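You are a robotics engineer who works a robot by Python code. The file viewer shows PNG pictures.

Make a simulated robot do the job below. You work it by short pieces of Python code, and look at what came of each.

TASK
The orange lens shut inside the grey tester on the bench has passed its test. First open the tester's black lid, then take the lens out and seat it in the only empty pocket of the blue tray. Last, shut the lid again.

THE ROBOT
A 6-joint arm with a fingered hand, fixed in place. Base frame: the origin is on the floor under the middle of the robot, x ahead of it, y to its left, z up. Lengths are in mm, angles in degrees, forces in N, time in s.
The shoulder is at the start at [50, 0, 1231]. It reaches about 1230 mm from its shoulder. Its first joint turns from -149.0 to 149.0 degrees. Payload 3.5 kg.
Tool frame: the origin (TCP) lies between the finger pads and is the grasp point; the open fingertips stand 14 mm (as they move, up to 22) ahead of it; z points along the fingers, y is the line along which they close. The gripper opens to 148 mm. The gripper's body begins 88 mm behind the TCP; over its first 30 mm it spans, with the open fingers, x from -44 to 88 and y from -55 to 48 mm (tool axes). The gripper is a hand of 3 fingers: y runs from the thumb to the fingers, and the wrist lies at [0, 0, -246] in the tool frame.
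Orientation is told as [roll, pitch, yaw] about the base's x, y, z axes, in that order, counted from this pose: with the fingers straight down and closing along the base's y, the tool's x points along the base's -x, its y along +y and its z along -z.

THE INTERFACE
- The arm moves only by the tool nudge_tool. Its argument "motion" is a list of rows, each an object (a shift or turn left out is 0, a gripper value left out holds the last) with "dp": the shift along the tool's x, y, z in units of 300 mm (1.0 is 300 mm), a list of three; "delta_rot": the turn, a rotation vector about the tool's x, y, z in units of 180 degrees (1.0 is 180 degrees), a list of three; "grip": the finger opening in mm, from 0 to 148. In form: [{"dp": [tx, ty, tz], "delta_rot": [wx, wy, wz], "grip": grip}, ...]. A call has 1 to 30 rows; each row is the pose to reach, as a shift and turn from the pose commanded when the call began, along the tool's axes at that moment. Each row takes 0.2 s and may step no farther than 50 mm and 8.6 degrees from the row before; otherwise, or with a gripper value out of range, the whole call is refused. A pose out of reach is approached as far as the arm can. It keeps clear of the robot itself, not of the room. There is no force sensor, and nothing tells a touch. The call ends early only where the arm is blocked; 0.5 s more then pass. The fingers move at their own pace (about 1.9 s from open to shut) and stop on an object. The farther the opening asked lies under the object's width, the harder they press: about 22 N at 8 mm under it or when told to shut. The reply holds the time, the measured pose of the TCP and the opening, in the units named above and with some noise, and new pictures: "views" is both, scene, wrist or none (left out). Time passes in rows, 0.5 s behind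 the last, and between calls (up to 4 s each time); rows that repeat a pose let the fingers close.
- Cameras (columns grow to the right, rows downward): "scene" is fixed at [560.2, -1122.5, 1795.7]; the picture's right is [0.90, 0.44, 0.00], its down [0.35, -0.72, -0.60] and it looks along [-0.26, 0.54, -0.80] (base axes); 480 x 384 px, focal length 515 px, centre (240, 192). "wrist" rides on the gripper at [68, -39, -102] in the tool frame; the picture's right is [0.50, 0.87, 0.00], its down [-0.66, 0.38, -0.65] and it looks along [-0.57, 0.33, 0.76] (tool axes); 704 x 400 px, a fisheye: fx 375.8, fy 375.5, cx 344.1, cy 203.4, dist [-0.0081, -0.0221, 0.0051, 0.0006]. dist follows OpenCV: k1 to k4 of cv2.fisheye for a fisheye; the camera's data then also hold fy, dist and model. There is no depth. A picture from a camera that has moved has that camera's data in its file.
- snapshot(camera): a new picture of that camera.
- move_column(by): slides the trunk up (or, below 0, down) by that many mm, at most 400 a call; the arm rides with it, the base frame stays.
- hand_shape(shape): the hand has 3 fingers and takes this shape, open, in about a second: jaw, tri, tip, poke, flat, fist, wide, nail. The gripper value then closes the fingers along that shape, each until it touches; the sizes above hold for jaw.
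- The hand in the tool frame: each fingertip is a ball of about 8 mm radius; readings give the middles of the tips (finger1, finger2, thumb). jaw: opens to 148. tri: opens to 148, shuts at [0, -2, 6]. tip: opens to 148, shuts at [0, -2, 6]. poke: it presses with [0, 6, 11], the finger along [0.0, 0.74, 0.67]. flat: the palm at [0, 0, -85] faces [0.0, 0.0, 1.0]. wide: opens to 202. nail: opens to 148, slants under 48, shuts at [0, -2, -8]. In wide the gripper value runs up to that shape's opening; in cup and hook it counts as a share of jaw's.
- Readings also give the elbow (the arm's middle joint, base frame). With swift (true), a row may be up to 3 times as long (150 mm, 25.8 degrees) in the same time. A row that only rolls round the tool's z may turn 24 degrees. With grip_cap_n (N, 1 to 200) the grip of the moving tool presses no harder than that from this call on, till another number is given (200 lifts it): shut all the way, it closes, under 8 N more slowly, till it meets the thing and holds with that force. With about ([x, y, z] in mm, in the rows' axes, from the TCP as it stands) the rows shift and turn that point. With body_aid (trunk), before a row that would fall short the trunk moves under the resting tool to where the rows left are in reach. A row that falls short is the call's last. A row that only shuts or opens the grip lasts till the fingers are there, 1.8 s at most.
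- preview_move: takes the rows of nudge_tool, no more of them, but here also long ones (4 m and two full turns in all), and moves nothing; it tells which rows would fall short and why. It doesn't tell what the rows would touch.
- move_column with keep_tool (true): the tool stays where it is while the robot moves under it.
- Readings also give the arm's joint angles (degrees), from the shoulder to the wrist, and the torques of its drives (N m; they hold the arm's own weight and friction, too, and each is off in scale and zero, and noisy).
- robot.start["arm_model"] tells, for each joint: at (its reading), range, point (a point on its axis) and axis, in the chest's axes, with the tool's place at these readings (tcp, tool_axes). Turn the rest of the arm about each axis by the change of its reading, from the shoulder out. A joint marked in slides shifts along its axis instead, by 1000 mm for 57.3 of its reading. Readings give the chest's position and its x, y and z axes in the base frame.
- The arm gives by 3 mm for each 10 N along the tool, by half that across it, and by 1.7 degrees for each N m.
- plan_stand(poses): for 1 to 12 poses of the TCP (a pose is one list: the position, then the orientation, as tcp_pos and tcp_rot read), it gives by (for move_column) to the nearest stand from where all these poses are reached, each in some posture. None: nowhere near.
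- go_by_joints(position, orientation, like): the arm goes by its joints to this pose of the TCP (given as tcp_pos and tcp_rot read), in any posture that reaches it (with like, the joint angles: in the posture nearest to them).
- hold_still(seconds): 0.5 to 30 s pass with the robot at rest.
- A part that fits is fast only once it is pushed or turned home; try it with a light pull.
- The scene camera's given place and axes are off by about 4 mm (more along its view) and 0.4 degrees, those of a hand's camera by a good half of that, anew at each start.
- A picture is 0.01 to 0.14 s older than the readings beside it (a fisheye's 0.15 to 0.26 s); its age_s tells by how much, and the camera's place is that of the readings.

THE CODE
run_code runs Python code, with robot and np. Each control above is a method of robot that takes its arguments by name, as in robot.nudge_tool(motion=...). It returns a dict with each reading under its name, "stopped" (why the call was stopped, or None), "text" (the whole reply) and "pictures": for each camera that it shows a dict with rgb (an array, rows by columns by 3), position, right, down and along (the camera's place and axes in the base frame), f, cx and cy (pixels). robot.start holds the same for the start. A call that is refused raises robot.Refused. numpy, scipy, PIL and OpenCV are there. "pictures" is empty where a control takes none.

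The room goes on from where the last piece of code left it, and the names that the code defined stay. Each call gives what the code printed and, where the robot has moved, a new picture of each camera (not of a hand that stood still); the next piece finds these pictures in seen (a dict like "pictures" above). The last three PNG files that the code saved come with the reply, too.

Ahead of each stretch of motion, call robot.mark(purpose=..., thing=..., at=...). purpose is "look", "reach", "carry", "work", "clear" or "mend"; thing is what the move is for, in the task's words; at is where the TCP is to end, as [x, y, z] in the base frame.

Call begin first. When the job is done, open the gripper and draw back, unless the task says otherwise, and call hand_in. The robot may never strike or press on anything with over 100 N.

Request:
begin()

```text
The code runs in /workdir/runs/start0.
time: 0.0
tcp_pos: [624.3, -354.1, 985.5]
tcp_rot: [-0.1, 0.0, 0.0]
gripper_width: 147.7
shape: jaw
fingertips: [[71.7, 41.4, 5.4], [-70.7, 40.8, 5.6], [0.8, -82.1, 5.4]]
joint angles: [31.6, 0.0, 6.7, 6.7, 0.0, -90.0, -121.6]
joint torques: [0.06, 0.03, 0.01, -0.02, -0.04, 0.01, -0.01]
elbow: [540.3, -301.6, 1230.0]
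trunk travel left (down, up): [-746.0, 224.0]
chest position: [0.2, -0.6, 1231.1]
chest axes: [[1.0, 0.0, 0.0], [0.0, 1.0, 0.0], [0.0, 0.0, 1.0]]
at 0 s; pictures: scene, wrist
```

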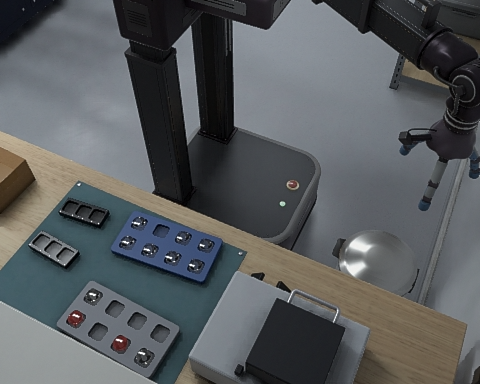

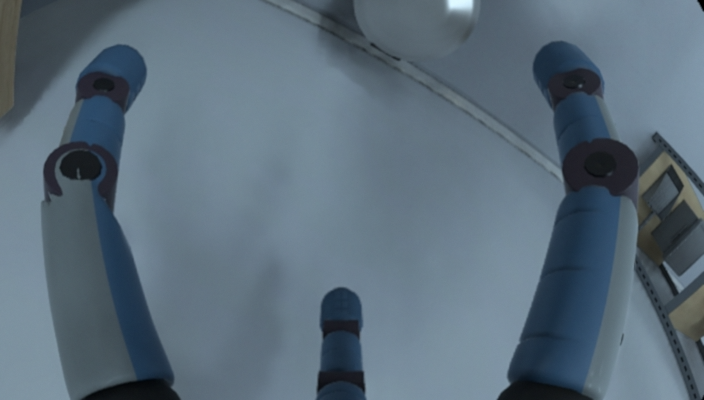

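```python
import numpy as np, cv2
from PIL import Image
s=robot.start
for k,v in s.items():
    if k!='pictures': print(k,v)
for c,p in s['pictures'].items():
    print(c,{k:v for k,v in p.items() if k!='rgb'})
im=Image.fromarray(s['pictures']['scene']['rgb'])
im.resize((1440,1152),Image.LANCZOS).save('a.png')
im.crop((180,250,400,384)).resize((1320,804),Image.LANCZOS).save('b.png')
im.crop((100,195,240,300)).resize((1120,840),Image.LANCZOS).save('c.png')
```

```text
stopped None
text time: 0.0
tcp_pos: [624.3, -354.1, 985.5]
tcp_rot: [-0.1, 0.0, 0.0]
gripper_width: 147.7
shape: jaw
fingertips: [[71.7, 41.4, 5.4], [-70.7, 40.8, 5.6], [0.8, -82.1, 5.4]]
joint angles: [31.6, 0.0, 6.7, 6.7, 0.0, -90.0, -121.6]
joint torques: [0.06, 0.03, 0.01, -0.02, -0.04, 0.01, -0.01]
elbow: [540.3, -301.6, 1230.0]
trunk travel left (down, up): [-746.0, 224.0]
chest position: [0.2, -0.6, 1231.1]
chest axes: [[1.0, 0.0, 0.0], [0.0, 1.0, 0.0], [0.0, 0.0, 1.0]]
time 0.0
tcp_pos [624.3, -354.1, 985.5]
tcp_rot [-0.1, 0.0, 0.0]
gripper_width 147.7
shape jaw
fingertips [[71.7, 41.4, 5.4], [-70.7, 40.8, 5.6], [0.8, -82.1, 5.4]]
joint angles [31.6, 0.0, 6.7, 6.7, 0.0, -90.0, -121.6]
joint torques [0.06, 0.03, 0.01, -0.02, -0.04, 0.01, -0.01]
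elbow [540.3, -301.6, 1230.0]
trunk travel left (down, up) [-746.0, 224.0]
chest position [0.2, -0.6, 1231.1]
chest axes [[1.0, 0.0, 0.0], [0.0, 1.0, 0.0], [0.0, 0.0, 1.0]]
arm_model {'at': [31.64, 0.0, 6.71, 6.71, 0.0, -90.0, -121.64], 'range': [[-147.0, 147.0], [0.0, 0.0], [0.0, 16.0], [0.0, 16.0], [-164.0, 164.0], [-115.0, 115.0], [-172.0, 172.0]], 'point': [[50.0, 0.0, -109.9], [50.0, 0.0, 0.1], [422.2, -229.3, 0.1], [539.0, -301.3, 0.1], [539.0, -301.3, 0.1], [624.1, -353.7, 0.1], [624.1, -353.7, -64.9]], 'axis': [[0.0, 0.0, -1.0], [0.0, 0.0, 0.0], [0.8514, -0.5246, 0.0], [0.8514, -0.5246, 0.0], [0.8514, -0.5246, 0.0], [-0.5246, -0.8514, 0.0001], [-0.0001, 0.0, -1.0]], 'slides': [False, False, True, True, False, False, False], 'tcp': [624.1, -353.7, -245.6], 'tool_axes': [[-1.0, 0.0, 0.0001], [0.0, 1.0, 0.0], [-0.0001, 0.0, -1.0]]}
scene {'position': array([  560.2, -1122.5,  1795.7]), 'right': array([0.899 , 0.4379, 0.    ]), 'down': array([ 0.3505, -0.7196, -0.5995]), 'along': array([-0.2625,  0.5389, -0.8004]), 'f': 515.0, 'cx': 240.0, 'cy': 192.0, 'age_s': 0.045}
wrist {'position': array([ 557.4, -391.8, 1087.1]), 'right': array([-4.997e-01,  8.662e-01, -2.000e-04]), 'down': array([0.6561, 0.3787, 0.6528]), 'along': array([ 0.5655,  0.3261, -0.7576]), 'f': 375.8, 'cx': 344.1, 'cy': 203.4, 'fy': 375.5, 'dist': array([-0.0081, -0.0221,  0.0051,  0.0006]), 'model': 'fisheye', 'age_s': 0.225}
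at 0 s; pictures: a.png, b.png, c.png
```

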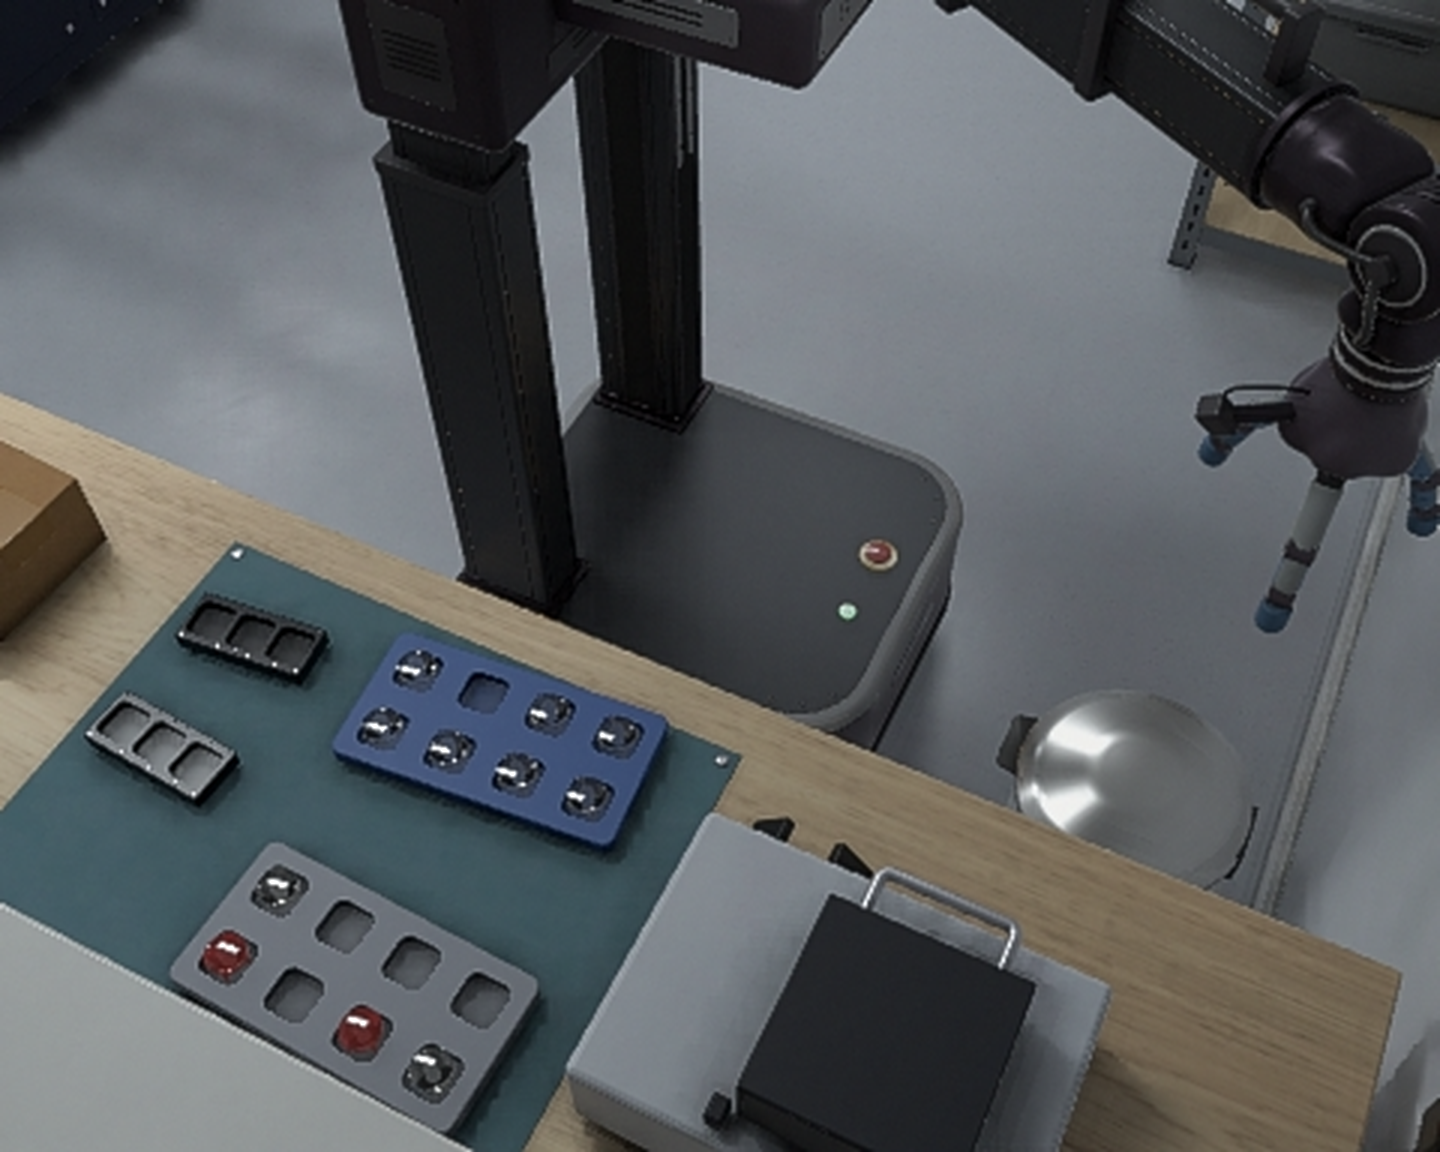

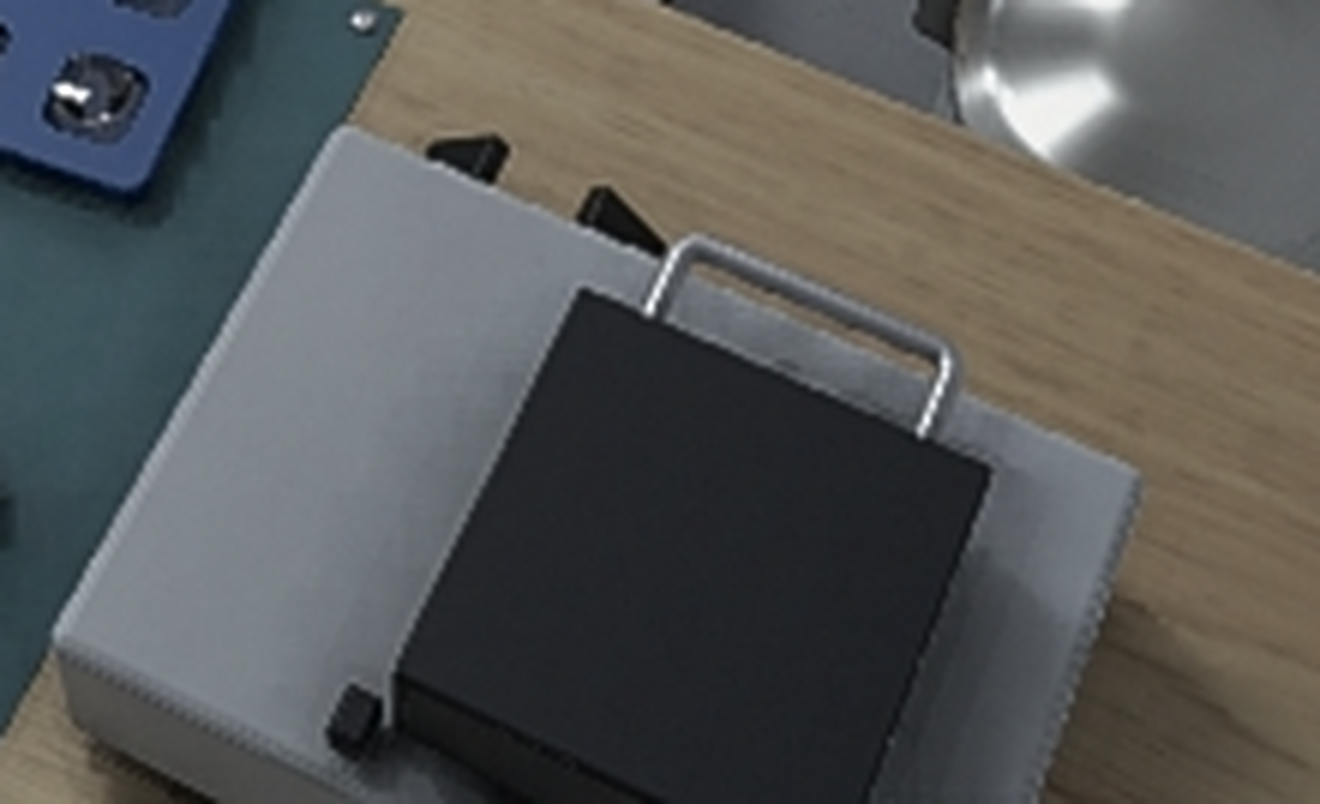

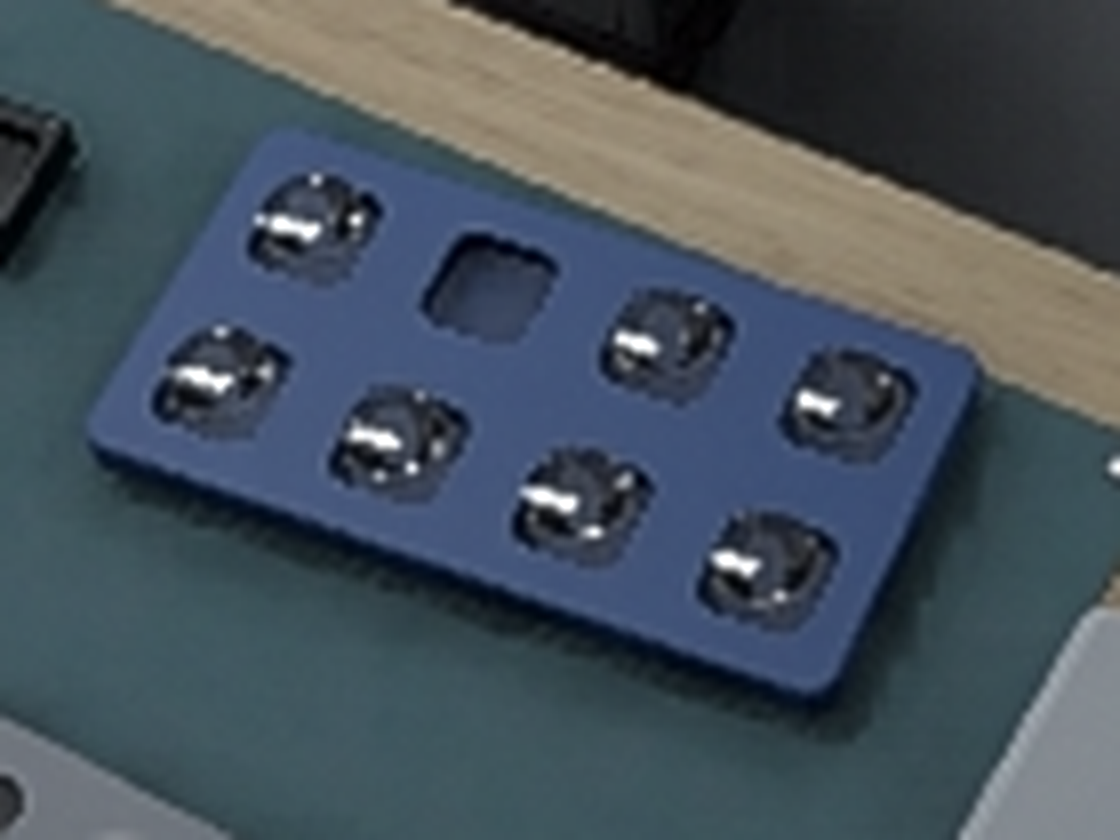

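```python
from scipy.spatial.transform import Rotation as Rot
np.set_printoptions(precision=1,suppress=True,linewidth=160)
def ray(p,u,v):
    if p.get('model')=='fisheye':
        K=np.array([[p['f'],0,p['cx']],[0,p['fy'],p['cy']],[0,0,1.]])
        x=(u-p['cx'])/p['f']; y=(v-p['cy'])/p['fy']; td=np.hypot(x,y); t=td; k=p['dist']
        for i in range(20):
            t=td/(1+k[0]*t**2+k[1]*t**4+k[2]*t**6+k[3]*t**8)
        d=np.array([np.sin(t)*x/max(td,1e-9),np.sin(t)*y/max(td,1e-9),np.cos(t)])
    else:
        d=np.array([(u-p['cx'])/p['f'],(v-p['cy'])/p['f'],1.])
    d=d[0]*np.array(p['right'])+d[1]*np.array(p['down'])+d[2]*np.array(p['along'])
    return np.array(p['position'],float),d/np.linalg.norm(d)
def proj(p,X):
    X=np.array(X,float)-p['position']
    c=np.array([X@p['right'],X@p['down'],X@p['along']])
    if p.get('model')=='fisheye':
        r=np.hypot(c[0],c[1]); t=np.arctan2(r,c[2]); k=p['dist']
        td=t*(1+k[0]*t**2+k[1]*t**4+k[2]*t**6+k[3]*t**8)
        return np.array([p['cx']+p['f']*td*c[0]/r,p['cy']+p['fy']*td*c[1]/r])
    return np.array([p['cx']+p['f']*c[0]/c[2],p['cy']+p['f']*c[1]/c[2]])
def onz(p,u,v,z):
    o,d=ray(p,u,v); return o+d*(z-o[2])/d[2]
def tri(obs):
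    A=np.zeros((3,3));b=np.zeros(3);R=[]
    for p,u,v in obs:
        o,d=ray(p,u,v);M=np.eye(3)-np.outer(d,d);A+=M;b+=M@o;R.append((M,o))
    X=np.linalg.solve(A,b)
    return X,np.array([np.linalg.norm(M@(X-o)) for M,o in R])
def avg(cam,n=6):
    ps=[robot.snapshot(camera=cam)['pictures'][cam] for i in range(n)]
    p=dict(ps[-1]); p['rgb']=np.mean([q['rgb'].astype(float) for q in ps],0).round().astype(np.uint8)
    for k in ['position','right','down','along']: p[k]=np.mean([q[k] for q in ps],0)
    return p
from PIL import ImageDraw
def crop(p,box,sc,name,gam=1.0,pts=None,grid=10):
    a=(255*(p['rgb']/255.)**gam).astype(np.uint8)
    im=Image.fromarray(a).crop(box).resize(((box[2]-box[0])*sc,(box[3]-box[1])*sc),Image.BICUBIC)
    d=ImageDraw.Draw(im)
    if grid:
        for u in range(-(-box[0]//grid)*grid,box[2],grid):
            x=(u-box[0]+.5)*sc; d.line([(x,0),(x,6)],fill=(255,255,0)); d.text((x+2,6),str(u),fill=(255,255,0))
        for v in range(-(-box[1]//grid)*grid,box[3],grid):
            y=(v-box[1]+.5)*sc; d.line([(0,y),(6,y)],fill=(255,255,0)); d.text((8,y-5),str(v),fill=(255,255,0))
    if pts is not None:
        for u,v in pts:
            x=(u-box[0]+.5)*sc;y=(v-box[1]+.5)*sc
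            d.ellipse([x-2,y-2,x+2,y+2],fill=(255,0,0))
    im.save(name)
S0=avg('scene',8); W0=avg('wrist',4)
crop(W0,(0,0,100,160),6,'a.png',0.7)
crop(S0,(180,260,380,384),7,'b.png',0.6)
print(tri([(S0,466.5,324),(W0,14,108)]))
for z in [700,750,800,850,900]:
    print(z,[onz(S0,u,v,z) for u,v in [(466.5,324),(0,131),(160.5,230.3),(316,298)]])
```

```text
(array([ 772.1, -594.8,  870.4]), array([4.5, 4.5]))
700 [array([ 816. , -494.2,  700. ]), array([-525.8, -491.5,  700. ]), array([  73.7, -580.8,  700. ]), array([ 491.8, -582.3,  700. ])]
750 [array([ 804.3, -522.9,  750. ]), array([-476.3, -520.3,  750. ]), array([  95.9, -605.5,  750. ]), array([ 494.9, -607. ,  750. ])]
800 [array([ 792.6, -551.6,  800. ]), array([-426.7, -549.1,  800. ]), array([ 118.1, -630.2,  800. ]), array([ 498. , -631.6,  800. ])]
850 [array([ 781. , -580.2,  850. ]), array([-377.2, -577.9,  850. ]), array([ 140.3, -654.9,  850. ]), array([ 501.1, -656.3,  850. ])]
900 [array([ 769.3, -608.9,  900. ]), array([-327.6, -606.7,  900. ]), array([ 162.5, -679.6,  900. ]), array([ 504.3, -680.9,  900. ])]
at 0 s; pictures: a.png, b.png
```

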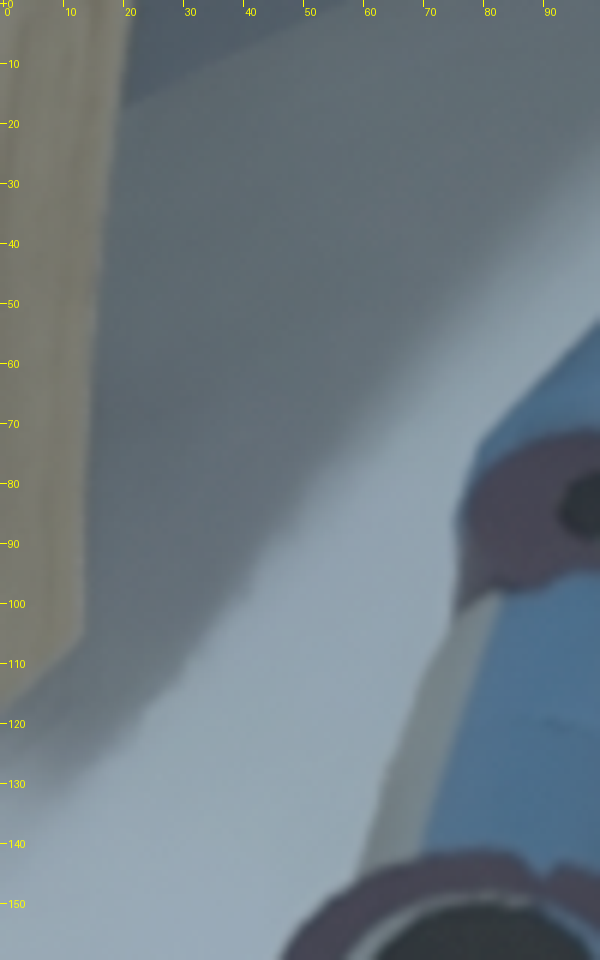

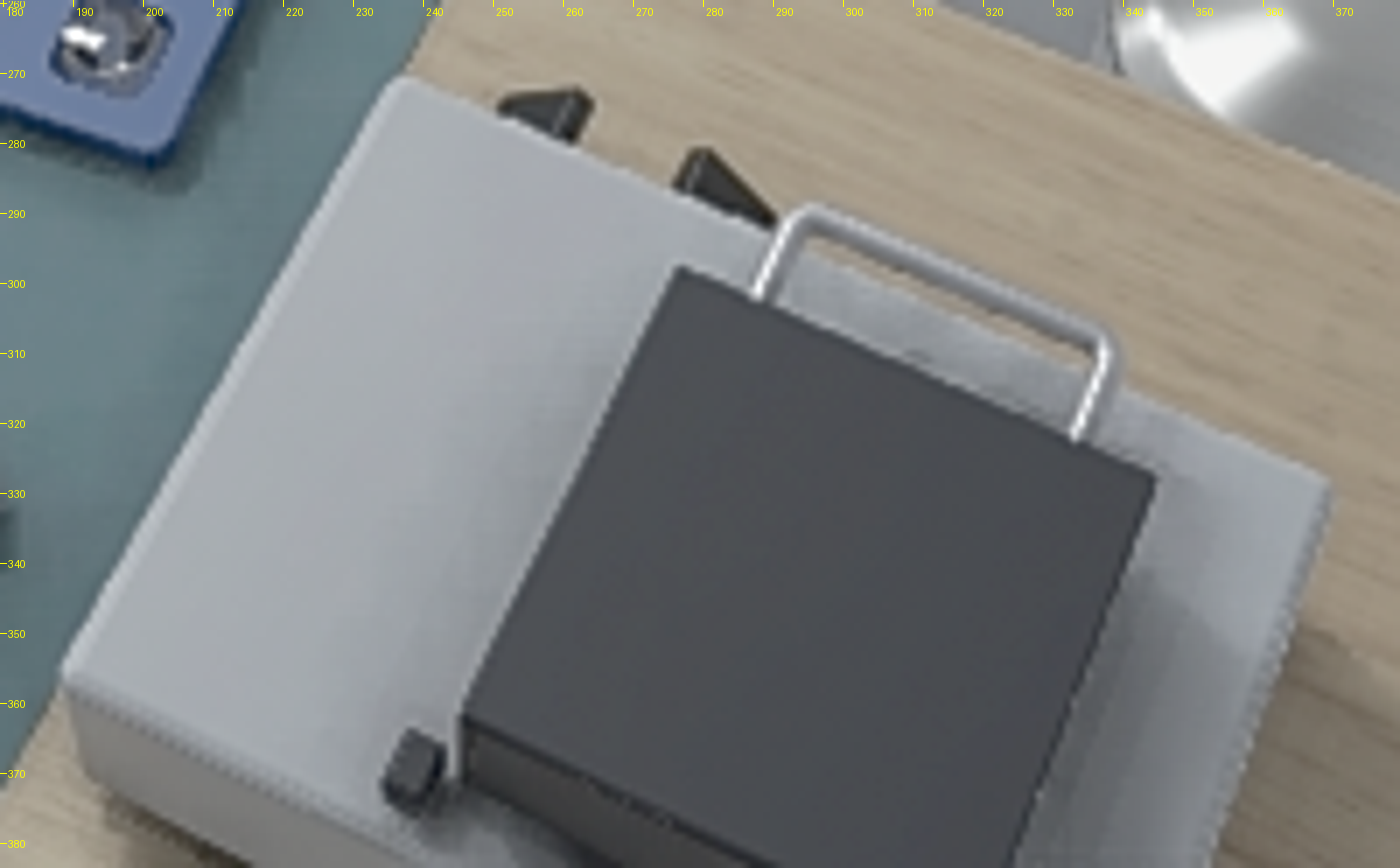

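```python
def vert(p,top,bot,zb):
    B=onz(p,*bot,zb); o,d=ray(p,*top)
    t=((B-o)[:2]@d[:2])/(d[:2]@d[:2]); return B,o+d*t
o1,d1=ray(S0,466.5,324);o2,d2=ray(W0,13,105)
t=np.linalg.solve(np.c_[d1[:2],-d2[:2]],(o2-o1)[:2]);print(o1+d1*t[0],o2+d2*t[1])
zb=875
print('body',vert(S0,(189,356),(192,370),zb+8))
for zt in [935,950]:
    print(zt,[onz(S0,u,v,zt) for u,v in [(236,270),(370,328),(188,355),(238,372)]])
    B,T=vert(S0,(245.5,361.5),(246,372),zt);print('lid',B,T)
    print([onz(S0,u,v,T[2]) for u,v in [(276.5,297.5),(345,327.5),(245.5,361.5)]])
    print('handle',[onz(S0,u,v,T[2]-15) for u,v in [(294.5,290),(338.5,308.5),(288,302),(333,322)]])
for z in [1100,1200,1300,1400]:
    print('shelf',z,onz(S0,0,302,z),onz(S0,157,383,z))
R0=np.diag([-1.,1,-1])
def Rof(rpy): return Rot.from_euler('xyz',rpy,degrees=True).as_matrix()@R0
def rpyof(R): return Rot.from_matrix(R@R0.T).as_euler('xyz',degrees=True)
print(robot.plan_stand(poses=[[510,-640,1040,-55,0,0],[510,-700,985,-60,0,0],[510,-880,1140,10,0,0],[150,-668,900,0,0,0]])['text'])
```

```text
[ 771.4 -603.7  890.9] [ 771.4 -603.7  862.5]
body (array([ 356.3, -896.6,  883. ]), array([ 356.5, -896.4,  954.2]))
935 [array([ 351.2, -710.6,  935. ]), array([ 611.4, -710.1,  935. ]), array([ 349.5, -890.5,  935. ]), array([ 437.9, -879. ,  935. ])]
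lid [ 449.8 -873.2  935. ] [ 448.7 -873.7  986.6]
[array([ 448.9, -752.2,  986.6]), array([ 571.2, -751.9,  986.6]), array([ 448.7, -873.7,  986.6])]
handle [array([ 469.5, -718.5,  971.6]), array([ 550.3, -717.6,  971.6]), array([ 468. , -744.4,  971.6]), array([ 550.1, -744.7,  971.6])]
950 [array([ 354.9, -717.8,  950. ]), array([ 610.5, -717.2,  950. ]), array([ 353.2, -894.5,  950. ]), array([ 440. , -883.3,  950. ])]
lid [ 451.7 -877.6  950. ] [ 450.6 -878.1 1000.7]
[array([ 450.9, -758.7, 1000.7]), array([ 571. , -758.4, 1000.7]), array([ 450.6, -878.1, 1000.7])]
handle [array([ 471. , -725.4,  985.7]), array([ 550.4, -724.5,  985.7]), array([ 469.6, -750.8,  985.7]), array([ 550.3, -751.1,  985.7])]
shelf 1100 [ 105.7 -986.8 1100. ] [ 371.5 -985.5 1100. ]
shelf 1200 [  171.  -1006.3  1200. ] [  398.6 -1005.2  1200. ]
shelf 1300 [  236.3 -1025.8  1300. ] [  425.8 -1024.9  1300. ]
shelf 1400 [  301.7 -1045.3  1400. ] [  452.9 -1044.6  1400. ]
by: None
at 0 s; pictures: scene, wrist
```

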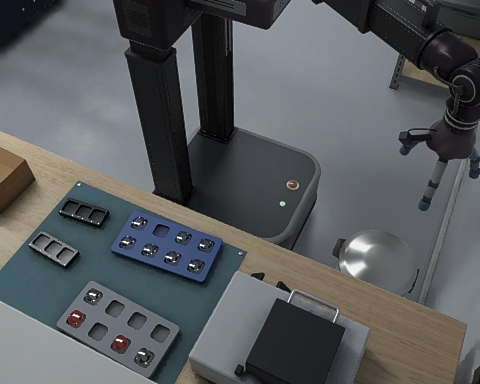

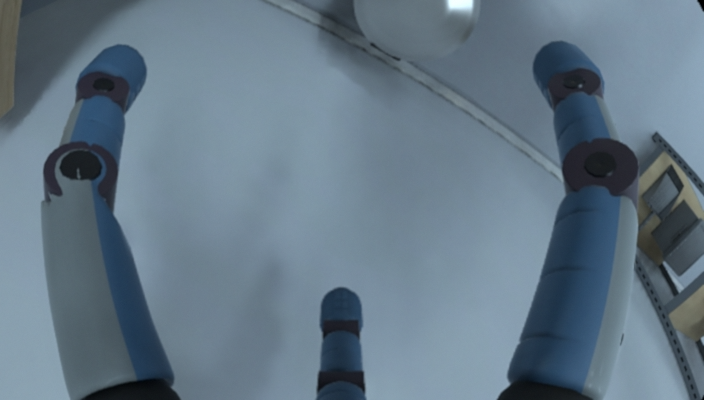

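```python
for P in [[510,-640,1040,-55,0,0],[510,-733,1003,-70,0,0],[510,-733,1003,-90,0,0],[510,-940,1130,-10,0,0],[510,-940,1130,-25,0,0],[510,-826,980,0,0,0],[160,-680,910,0,0,0]]:
    print(P,robot.plan_stand(poses=[P])['text'])
cmdP=np.array([624.1,-353.7,985.5]); cmdR=Rof([0,0,0])
def rows_to(poses,grips=None):
    out=[]
    for i,(P,R) in enumerate(poses):
        r={'dp':list(map(float,cmdR.T@(np.array(P)-cmdP)/300)),'delta_rot':list(map(float,Rot.from_matrix(cmdR.T@R).as_rotvec()/np.pi))}
        if grips is not None and grips[i] is not None: r['grip']=float(grips[i])
        out.append(r)
    return out
print(robot.preview_move(motion=rows_to([([510,-600,1100],Rof([-55,0,0]))]))['text'])
print(robot.preview_move(motion=rows_to([([510,-600,1100],Rof([-55,0,0])),([510,-733,1003],Rof([-70,0,0])),([510,-800,1100],Rof([-45,0,0])),([510,-940,1130],Rof([-20,0,0]))]))['text'])
```

```text
[510, -640, 1040, -55, 0, 0] by: None
[510, -733, 1003, -70, 0, 0] by: None
[510, -733, 1003, -90, 0, 0] by: None
[510, -940, 1130, -10, 0, 0] by: None
[510, -940, 1130, -25, 0, 0] by: None
[510, -826, 980, 0, 0, 0] by: None
[160, -680, 910, 0, 0, 0] by: None
would fall short: row 1 (row 1: the arm can't take that pose from this posture; short by 292.0 mm and 54.0 degrees; no clear posture reaches the last pose from here; with body_aid the robot looks for a place from which the rows are in reach)
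fingertips at the last pose, as now bent (base frame): [[439.0, -581.0, 1063.0], [581.0, -581.0, 1063.0], [510.0, -652.0, 1164.0]]
would fall short: row 1, 2, 3, 4 (row 1: the arm can't take that pose from this posture; short by 292.0 mm and 54.0 degrees; no clear posture reaches the last pose from here; with body_aid the robot looks for a place from which the rows are in reach)
fingertips at the last pose, as now bent (base frame): [[439.0, -904.0, 1110.0], [581.0, -904.0, 1110.0], [510.0, -1019.0, 1152.0]]
at 0 s; pictures: scene, wrist
```

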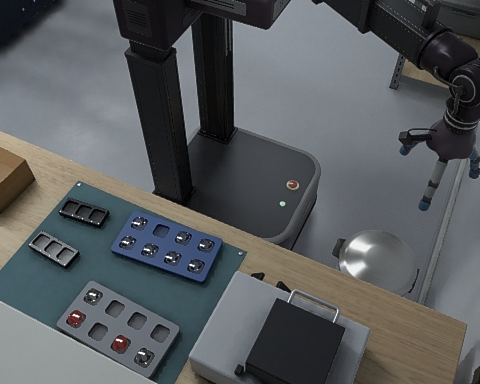

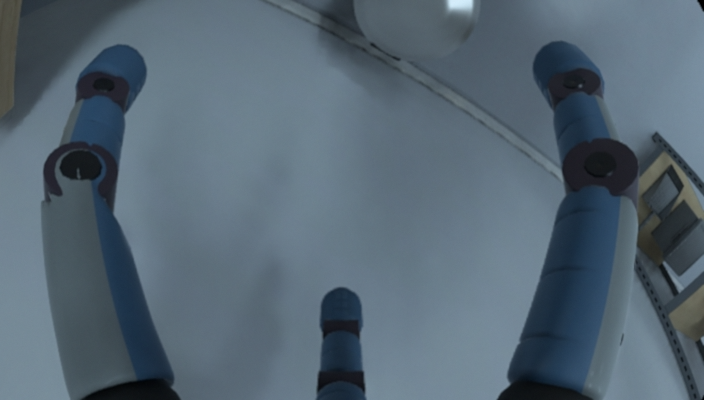

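```python
def pv(poses):
    r=robot.preview_move(motion=rows_to(poses)); return r['text'].split('\n')[0]
for P,rp in [([624,-354,985.5],[0,0,0]),([624,-354,995],[0,0,0]),([624,-354,1015],[0,0,0]),([624,-354,1040],[0,0,0]),([624,-354,1100],[0,0,0]),([624,-354,930],[0,0,0]),([510,-600,985.5],[0,0,0]),([510,-826,985.5],[0,0,0]),([160,-680,985.5],[0,0,0]),([510,-600,1090],[-55,0,0]),([510,-500,1000],[-20,0,0])]:
    print(P,rp,pv([(P,Rof(rp))]),'|',robot.plan_stand(poses=[P+rp])['text'])
```

```text
[624, -354, 985.5] [0, 0, 0] every row is in reach | by: 0.0
[624, -354, 995] [0, 0, 0] would fall short: row 1 (row 1: the arm can't take that pose from this posture; short by 10.0 mm and 0.0 degrees; no clear posture reaches the last pose from here; it does with the tool turned by [-15.0, 0.0, 0.0] degrees about the base axes; with body_aid the robot looks for a place from which the rows are in reach) | by: None
[624, -354, 1015] [0, 0, 0] would fall short: row 1 (row 1: the arm can't take that pose from this posture; short by 30.0 mm and 0.0 degrees; no clear posture reaches the last pose from here; with body_aid the robot looks for a place from which the rows are in reach) | by: None
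[624, -354, 1040] [0, 0, 0] would fall short: row 1 (row 1: the arm can't take that pose from this posture; short by 55.0 mm and 0.0 degrees; no clear posture reaches the last pose from here; with body_aid the robot looks for a place from which the rows are in reach) | by: None
[624, -354, 1100] [0, 0, 0] would fall short: row 1 (row 1: the arm can't take that pose from this posture; short by 115.0 mm and 0.0 degrees; no clear posture reaches the last pose from here; with body_aid the robot looks for a place from which the rows are in reach) | by: None
[624, -354, 930] [0, 0, 0] would fall short: row 1 (row 1: the arm can't take that pose from this posture; short by 55.0 mm and 0.0 degrees; no clear posture reaches the last pose from here; with body_aid the robot looks for a place from which the rows are in reach) | by: None
[510, -600, 985.5] [0, 0, 0] every row is in reach | by: 0.0
[510, -826, 985.5] [0, 0, 0] every row is in reach | by: None
[160, -680, 985.5] [0, 0, 0] every row is in reach | by: 0.0
[510, -600, 1090] [-55, 0, 0] would fall short: row 1 (row 1: the arm can't take that pose from this posture; short by 288.0 mm and 54.0 degrees; another posture of the arm reaches the last pose; with body_aid the robot looks for a place from which the rows are in reach) | by: 0.0
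[510, -500, 1000] [-20, 0, 0] would fall short: row 1 (row 1: the arm can't take that pose from this posture; short by 151.0 mm and 16.0 degrees; another posture of the arm reaches the last pose; with body_aid the robot looks for a place from which the rows are in reach) | by: 0.0
at 0 s; pictures: scene, wrist
```

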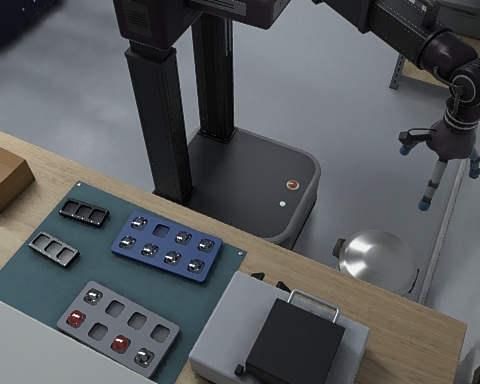

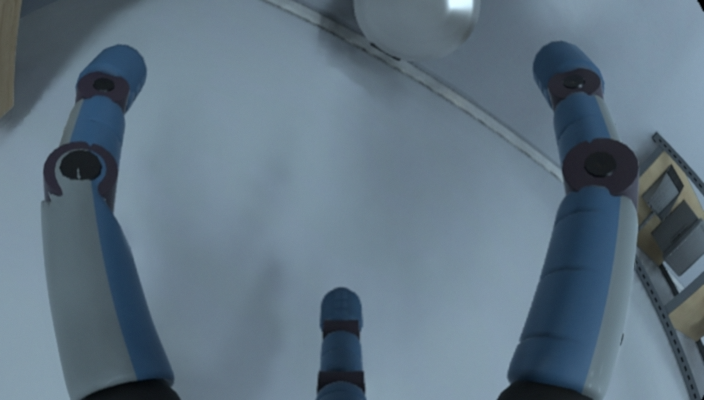

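```python
from scipy.optimize import least_squares
from scipy.spatial.transform import Slerp
AM=s['arm_model']; print(np.array(AM['tool_axes']))
def fk(q,h):
    P=np.array(AM['tcp'],float); R=np.array(AM['tool_axes'],float).T
    for j in range(6,-1,-1):
        if j==1: continue
        a=np.array(AM['axis'][j]); a=a/np.linalg.norm(a); dq=q[j]-AM['at'][j]
        if AM['slides'][j]: P=P+a*dq*1000/57.3
        else:
            M=Rot.from_rotvec(a*np.radians(dq)).as_matrix(); c=np.array(AM['point'][j]); P=c+M@(P-c); R=M@R
    return P+np.array([0,0,h]),R
def ik(P,R,x0):
    def f(x):
        p,r=fk([x[0],0,x[1],x[1],x[2],x[3],x[4]],x[5])
        return np.r_[p-P,200*Rot.from_matrix(r.T@R).as_rotvec()]
    return least_squares(f,x0).x
X0=np.array([31.64,6.71,0,-90,-121.64,1231.1])
x=X0
for P,rp in [([570,-470,1030],[-27,0,0]),([510,-580,1070],[-55,0,0]),([510,-733,1003],[-60,0,0]),([510,-733,1003],[-80,0,0]),([510,-800,1110],[-50,0,0]),([510,-940,1130],[-20,0,0]),([510,-826,980],[0,0,0]),([160,-680,910],[0,0,0])]:
    x=ik(np.array(P,float),Rof(rp),x);print(P,rp,x)
# preview of a path that keeps the wrist level
ps=[]
for t in np.linspace(0,1,11)[1:]:
    R=Rof([-55*t,0,0]); P=np.array([624.1,-353.7,0])*(1-t)+np.array([510,-580,0])*t; P[2]=1231.1+245.6*R[2,2]; ps.append((P,R))
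print(pv(ps))
```

```text
[[-1.  0.  0.]
 [ 0.  1.  0.]
 [-0.  0. -1.]]
[570, -470, 1030] [-27, 0, 0] [  34.6    5.5  -22.8  -75.1 -121.6 1248.8]
[510, -580, 1070] [-55, 0, 0] [  39.5    4.5  -47.8  -58.6 -115.3 1210.9]
[510, -733, 1003] [-60, 0, 0] [  48.5    7.3  -48.9  -49.5 -119.5 1125.8]
[510, -733, 1003] [-80, 0, 0] [  46.9    6.7  -75.5  -44.  -100.5 1045.6]
[510, -800, 1110] [-50, 0, 0] [  53.1    9.3  -35.6  -52.2 -130.5 1267.8]
[510, -940, 1130] [-20, 0, 0] [  61.7   15.2   -9.8  -72.5 -150.2 1360.8]
[510, -826, 980] [0, 0, 0] [  60.9   14.5    0.   -90.  -150.9 1225.6]
[160, -680, 910] [0, 0, 0] [  80.8    7.1    0.   -90.  -170.8 1155.6]
every row is in reach
at 0 s; pictures: scene, wrist
```

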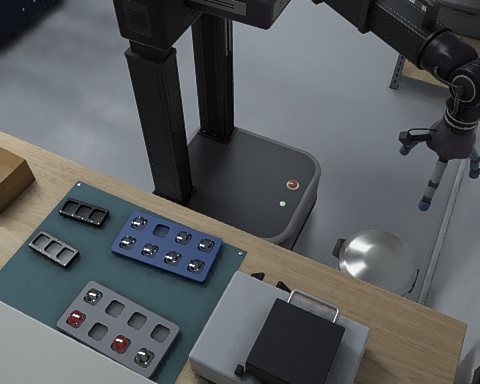

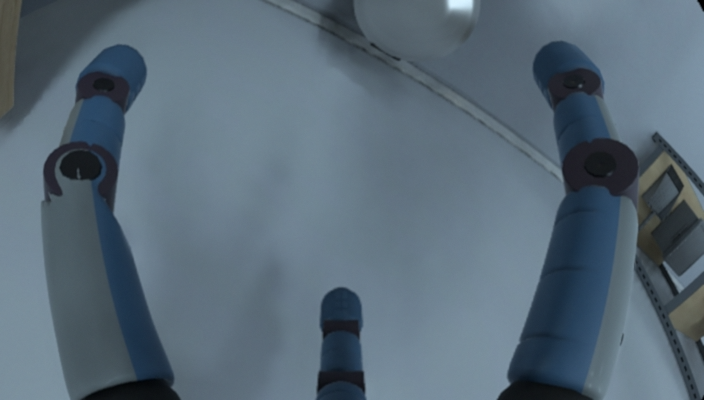

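```python
LOG=[]
def state(r):
    print('t',r['time'],'tcp',r['tcp_pos'],r['tcp_rot'],'w',r['gripper_width'],'q',r['joint angles'],'chest',r['chest position'],'stopped',r['stopped'])
cmdG=148.
def send(poses,grips=None,views='none',**kw):
    global cmdP,cmdR,cmdG,last
    r=robot.nudge_tool(motion=rows_to(poses,grips),views=views,**kw)
    cmdP=np.array(poses[-1][0],float); cmdR=poses[-1][1]
    if grips is not None: cmdG=[g for g in grips if g is not None][-1]
    last=r; LOG.append(r); state(r)
    print('err',np.array(r['tcp_pos'])-cmdP, np.degrees(Rot.from_matrix(Rof(r['tcp_rot'])@cmdR.T).as_rotvec()))
    return r
def ease(n):
    t=np.linspace(0,1,n+1)[1:]; return 0.35*t+0.65*(3*t*t-2*t**3)
P0=cmdP.copy(); P1=np.array([505,-610,1072.]); ps=[];gs=[]
for t in ease(11):
    R=Rof([-64*t,0,0]); P=P0*(1-t)+P1*t
    hw=1231.1*(1-t)+(P1[2]+245.6*np.cos(np.radians(64)))*t
    P[2]=hw+245.6*R[2,2]; ps.append((P,R)); gs.append(148*(1-t)+70*t)
print(np.array([p for p,_ in ps]))
robot.mark(purpose='reach',thing="the tester's black lid (handle)",at=list(P1))
r=send(ps,gs); print(r['text'])
```

```text
[[ 618.5 -365.7  983.4]
 [ 609.8 -384.5  981.5]
 [ 598.6 -408.6  981.5]
 [ 585.7 -436.4  984.7]
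 [ 571.7 -466.4  991.9]
 [ 557.4 -497.3 1003.2]
 [ 543.4 -527.3 1017.7]
 [ 530.5 -555.1 1033.8]
 [ 519.3 -579.2 1049.6]
 [ 510.6 -598.  1063. ]
 [ 505.  -610.  1072. ]]
t 0.8 tcp [620.1, -361.4, 986.1] [-1.9, 0.1, 0.1] w 142.6 q [31.8, 0.0, 6.6, 6.6, -1.6, -89.1, -121.8] chest [0.3, -0.6, 1231.1] stopped None
err [115.1 248.6 -85.9] [62.1  0.1  0. ]
time: 0.8
tcp_pos: [620.1, -361.4, 986.1]
tcp_rot: [-1.9, 0.1, 0.1]
gripper_width: 142.6
shape: jaw
fingertips: [[65.1, 38.6, 8.5], [-64.8, 37.9, 7.6], [0.1, -77.1, 6.9]]
joint angles: [31.8, 0.0, 6.6, 6.6, -1.6, -89.1, -121.8]
joint torques: [-0.37, 0.02, -0.3, -0.29, -0.14, -0.07, 0.04]
elbow: [535.0, -302.4, 1230.5]
out of reach, approached as far as the arm can: row 1 (row 1: the arm can't take that pose from this posture; short by 6.0 mm and 1.0 degrees)
joints allow a turn about the tool's z of: [290.0, -50.0]
trunk travel left (down, up): [-746.0, 224.0]
chest position: [0.3, -0.6, 1231.1]
chest axes: [[1.0, 0.0, -0.0001], [0.0, 1.0, 0.0], [0.0001, 0.0, 1.0]]
at 1 s; pictures: scene, wrist
```

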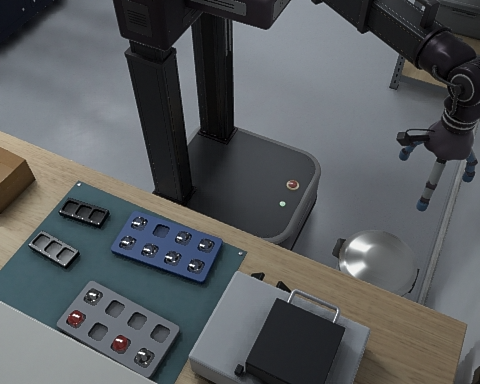

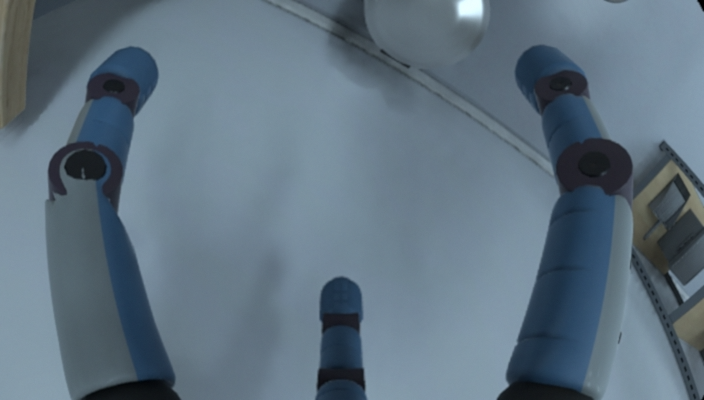

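```python
def meas(n=10):
    rs=[robot.snapshot(camera='scene') for i in range(n)]
    return rs
rs=meas(6); print(rs[0].keys()); 
for r in rs: print(r.get('tcp_pos'),r.get('tcp_rot'),r.get('time'))
cmdP=np.array([620.1,-361.4,986.0]); cmdR=Rof([-1.9,0.05,0.05])
print(robot.preview_move(motion=[{'dp':[0,0,0]}])['text'])
for dz in [-4,-3,-2,-1.5,-1,-.5,.5,1,1.5,2,3,4]:
    print(dz,pv([(cmdP+[0,0,dz],cmdR)])[:130])
```

```text
dict_keys(['stopped', 'text', 'taken', 'pictures'])
None None None
None None None
None None None
None None None
None None None
None None None
every row is in reach
fingertips at the last pose, as now bent (base frame): [[555.0, -323.0, 976.0], [685.0, -323.0, 976.0], [620.0, -438.0, 981.0]]
-4 would fall short: row 1 (row 1: the arm can't take that pose from this posture; short by 4.0 mm and 0.0 degrees; no clear posture 
-3 every row is in reach
-2 every row is in reach
-1.5 every row is in reach
-1 every row is in reach
-0.5 every row is in reach
0.5 every row is in reach
1 every row is in reach
1.5 every row is in reach
2 every row is in reach
3 would fall short: row 1 (row 1: the arm can't take that pose from this posture; short by 3.0 mm and 0.0 degrees; no clear posture 
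4 would fall short: row 1 (row 1: the arm can't take that pose from this posture; short by 4.0 mm and 0.0 degrees; no clear posture
at 1 s; pictures: scene, wrist
```

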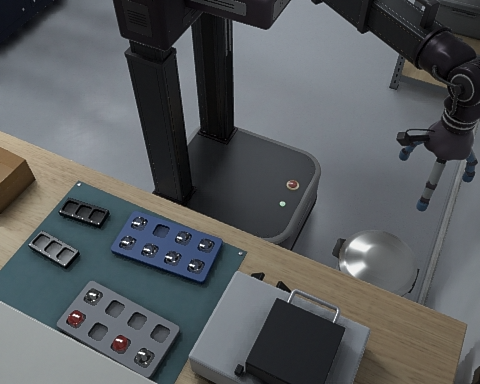

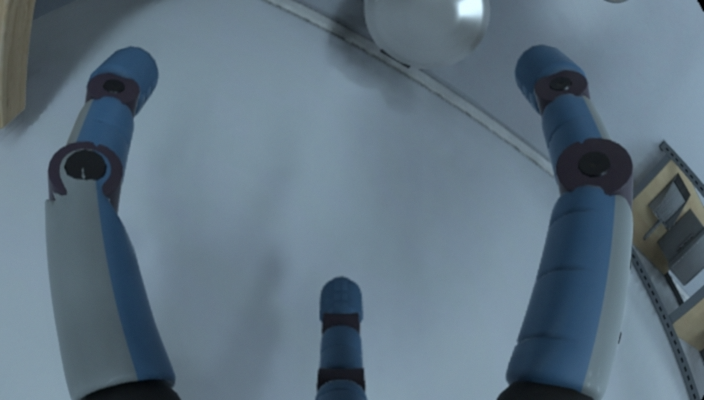

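```python
import re, json
L=245.6
def tips_prev(row):
    t=robot.preview_move(motion=[row])['text']
    return np.array(json.loads(re.search(r'base frame\): (\[\[.*\]\])',t).group(1)))
def sync():
    "read back the commanded pose by previews (moves nothing)"
    global cmdP,cmdR,H
    ax=[];cs=[]
    for i in range(3):
        e=np.zeros(3);e[i]=6.13
        a=tips_prev({'dp':list(e)});b=tips_prev({'dp':list(-e)})
        ax.append((a-b).mean(0)/(2*6.13*300))
    U,_,V=np.linalg.svd(np.array(ax).T);R=U@V
    rng=np.random.default_rng(0)
    for rv in [[0,0,0],[1,0,0],[0,1,0],[0,0,1]]:
        for k in range(2):
            d=rng.uniform(-.02,.02,3)
            cs.append(tips_prev({'dp':list(d),'delta_rot':[float(x) for x in rv]}).mean(0)-R@d*300)
    cmdP=np.mean(cs,0);cmdR=R;H=cmdP[2]-L*R[2,2]
    print('cmd',np.round(cmdP,2),np.round(rpyof(R),2).tolist(),'H',round(H,2))
sync()
def lev(x,y,R): return (np.array([x,y,H+L*R[2,2]]),R)
def path(x,y,R1,n,g=None):
    sl=Slerp([0,1],Rot.from_matrix([cmdR,R1]));ps=[];gs=[]
    for t in ease(n):
        t=min(t,1.0)
        ps.append(lev(cmdP[0]*(1-t)+x*t,cmdP[1]*(1-t)+y*t,sl(t).as_matrix()))
        gs.append(None if g is None else cmdG*(1-t)+g*t)
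    return ps,(None if g is None else gs)
cmdG=142.6
ps,gs=path(505,-660,Rof([-55,0,0]),11,70)
print(pv(ps), ps[-1][0])
robot.mark(purpose='reach',thing="the tester's black lid (handle)",at=list(map(float,ps[-1][0])))
r=send(ps,gs); print(r['text'])
```

```text
Traceback (most recent call last):
  File "code9", line 23, in <module>
    sync()
    ~~~~^^
  File "code9", line 13, in sync
    a=tips_prev({'dp':list(e)});b=tips_prev({'dp':list(-e)})
  File "code9", line 5, in tips_prev
    t=robot.preview_move(motion=[row])['text']
      ~~~~~~~~~~~~~~~~~~^^^^^^^^^^^^^^
Refused: 6.13 is not a number from -5 to 5
at 1 s; pictures: none, as the robot has not moved
```

```python
def sync():
    "read back the commanded pose by previews (moves nothing)"
    global cmdP,cmdR,H
    ax=[];cs=[]
    for i in range(3):
        e=np.zeros(3);e[i]=4.93
        a=tips_prev({'dp':list(e)});b=tips_prev({'dp':list(-e)})
        ax.append((a-b).mean(0)/(2*4.93*300))
    U,_,V=np.linalg.svd(np.array(ax).T);R=U@V
    rng=np.random.default_rng(0)
    for rv in [[0,0,0],[1,0,0],[0,1,0],[0,0,1]]:
        for k in range(2):
            d=rng.uniform(-.02,.02,3)
            cs.append(tips_prev({'dp':list(d),'delta_rot':[float(x) for x in rv]}).mean(0)-R@d*300)
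    cmdP=np.mean(cs,0);cmdR=R;H=cmdP[2]-L*R[2,2]
    print('cmd',np.round(cmdP,2),np.round(rpyof(R),2).tolist(),'H',round(H,2))
sync()
def lev(x,y,R): return (np.array([x,y,H+L*R[2,2]]),R)
def path(x,y,R1,n,g=None):
    sl=Slerp([0,1],Rot.from_matrix([cmdR,R1]));ps=[];gs=[]
    for t in ease(n):
        t=min(t,1.0)
        ps.append(lev(cmdP[0]*(1-t)+x*t,cmdP[1]*(1-t)+y*t,sl(t).as_matrix()))
        gs.append(None if g is None else cmdG*(1-t)+g*t)
    return ps,(None if g is None else gs)
cmdG=142.6
ps,gs=path(505,-660,Rof([-55,0,0]),11,70)
ok=pv(ps);print(ok, ps[-1][0])
if ok.startswith('every'):
    robot.mark(purpose='reach',thing="the tester's black lid (handle)",at=list(map(float,ps[-1][0])))
    r=send(ps,gs); print(r['text'])
```

```text
cmd [ 620.4 -361.2  985.6] [-1.88, 0.01, -0.0] H 1231.09
every row is in reach [ 505.  -660.  1090.2]
t 3.8 tcp [505.7, -659.6, 1089.7] [-55.0, -0.2, 0.2] w 69.4 q [45.3, 0.0, 5.9, 5.9, -45.0, -54.2, -120.2] chest [0.2, -0.6, 1230.8] stopped None
err [ 0.7  0.4 -0.5] [ 0.  -0.2  0.2]
time: 3.8
tcp_pos: [505.7, -659.6, 1089.7]
tcp_rot: [-55.0, -0.2, 0.2]
gripper_width: 69.4
shape: jaw
fingertips: [[36.9, 21.1, 5.6], [-36.6, 20.6, 6.2], [-0.7, -42.8, 6.4]]
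joint angles: [45.3, 0.0, 5.9, 5.9, -45.0, -54.2, -120.2]
joint torques: [-0.38, 0.03, -0.26, -0.26, -0.55, 0.4, -0.02]
elbow: [432.3, -388.5, 1229.4]
joints allow a turn about the tool's z of: [290.0, -50.0]
trunk travel left (down, up): [-746.0, 224.0]
chest position: [0.2, -0.6, 1230.8]
chest axes: [[1.0, 0.0, 0.0], [0.0, 1.0, 0.0], [0.0, 0.0, 1.0]]
at 4 s; pictures: scene, wrist
```

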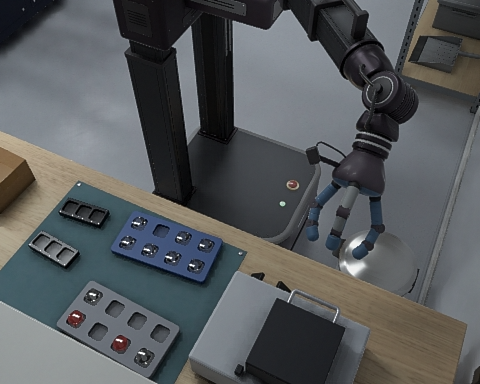

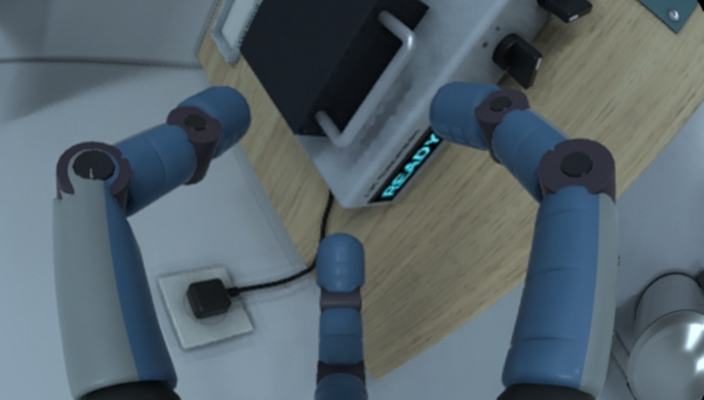

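```python
S1=avg('scene',6); W1=avg('wrist',6)
crop(W1,(220,0,460,220),5,'a.png',0.6)
crop(W1,(480,0,704,120),5,'b.png',0.6)
crop(S1,(225,230,385,384),7,'c.png',0.6)
```

```text
at 4 s; pictures: a.png, b.png, c.png
```

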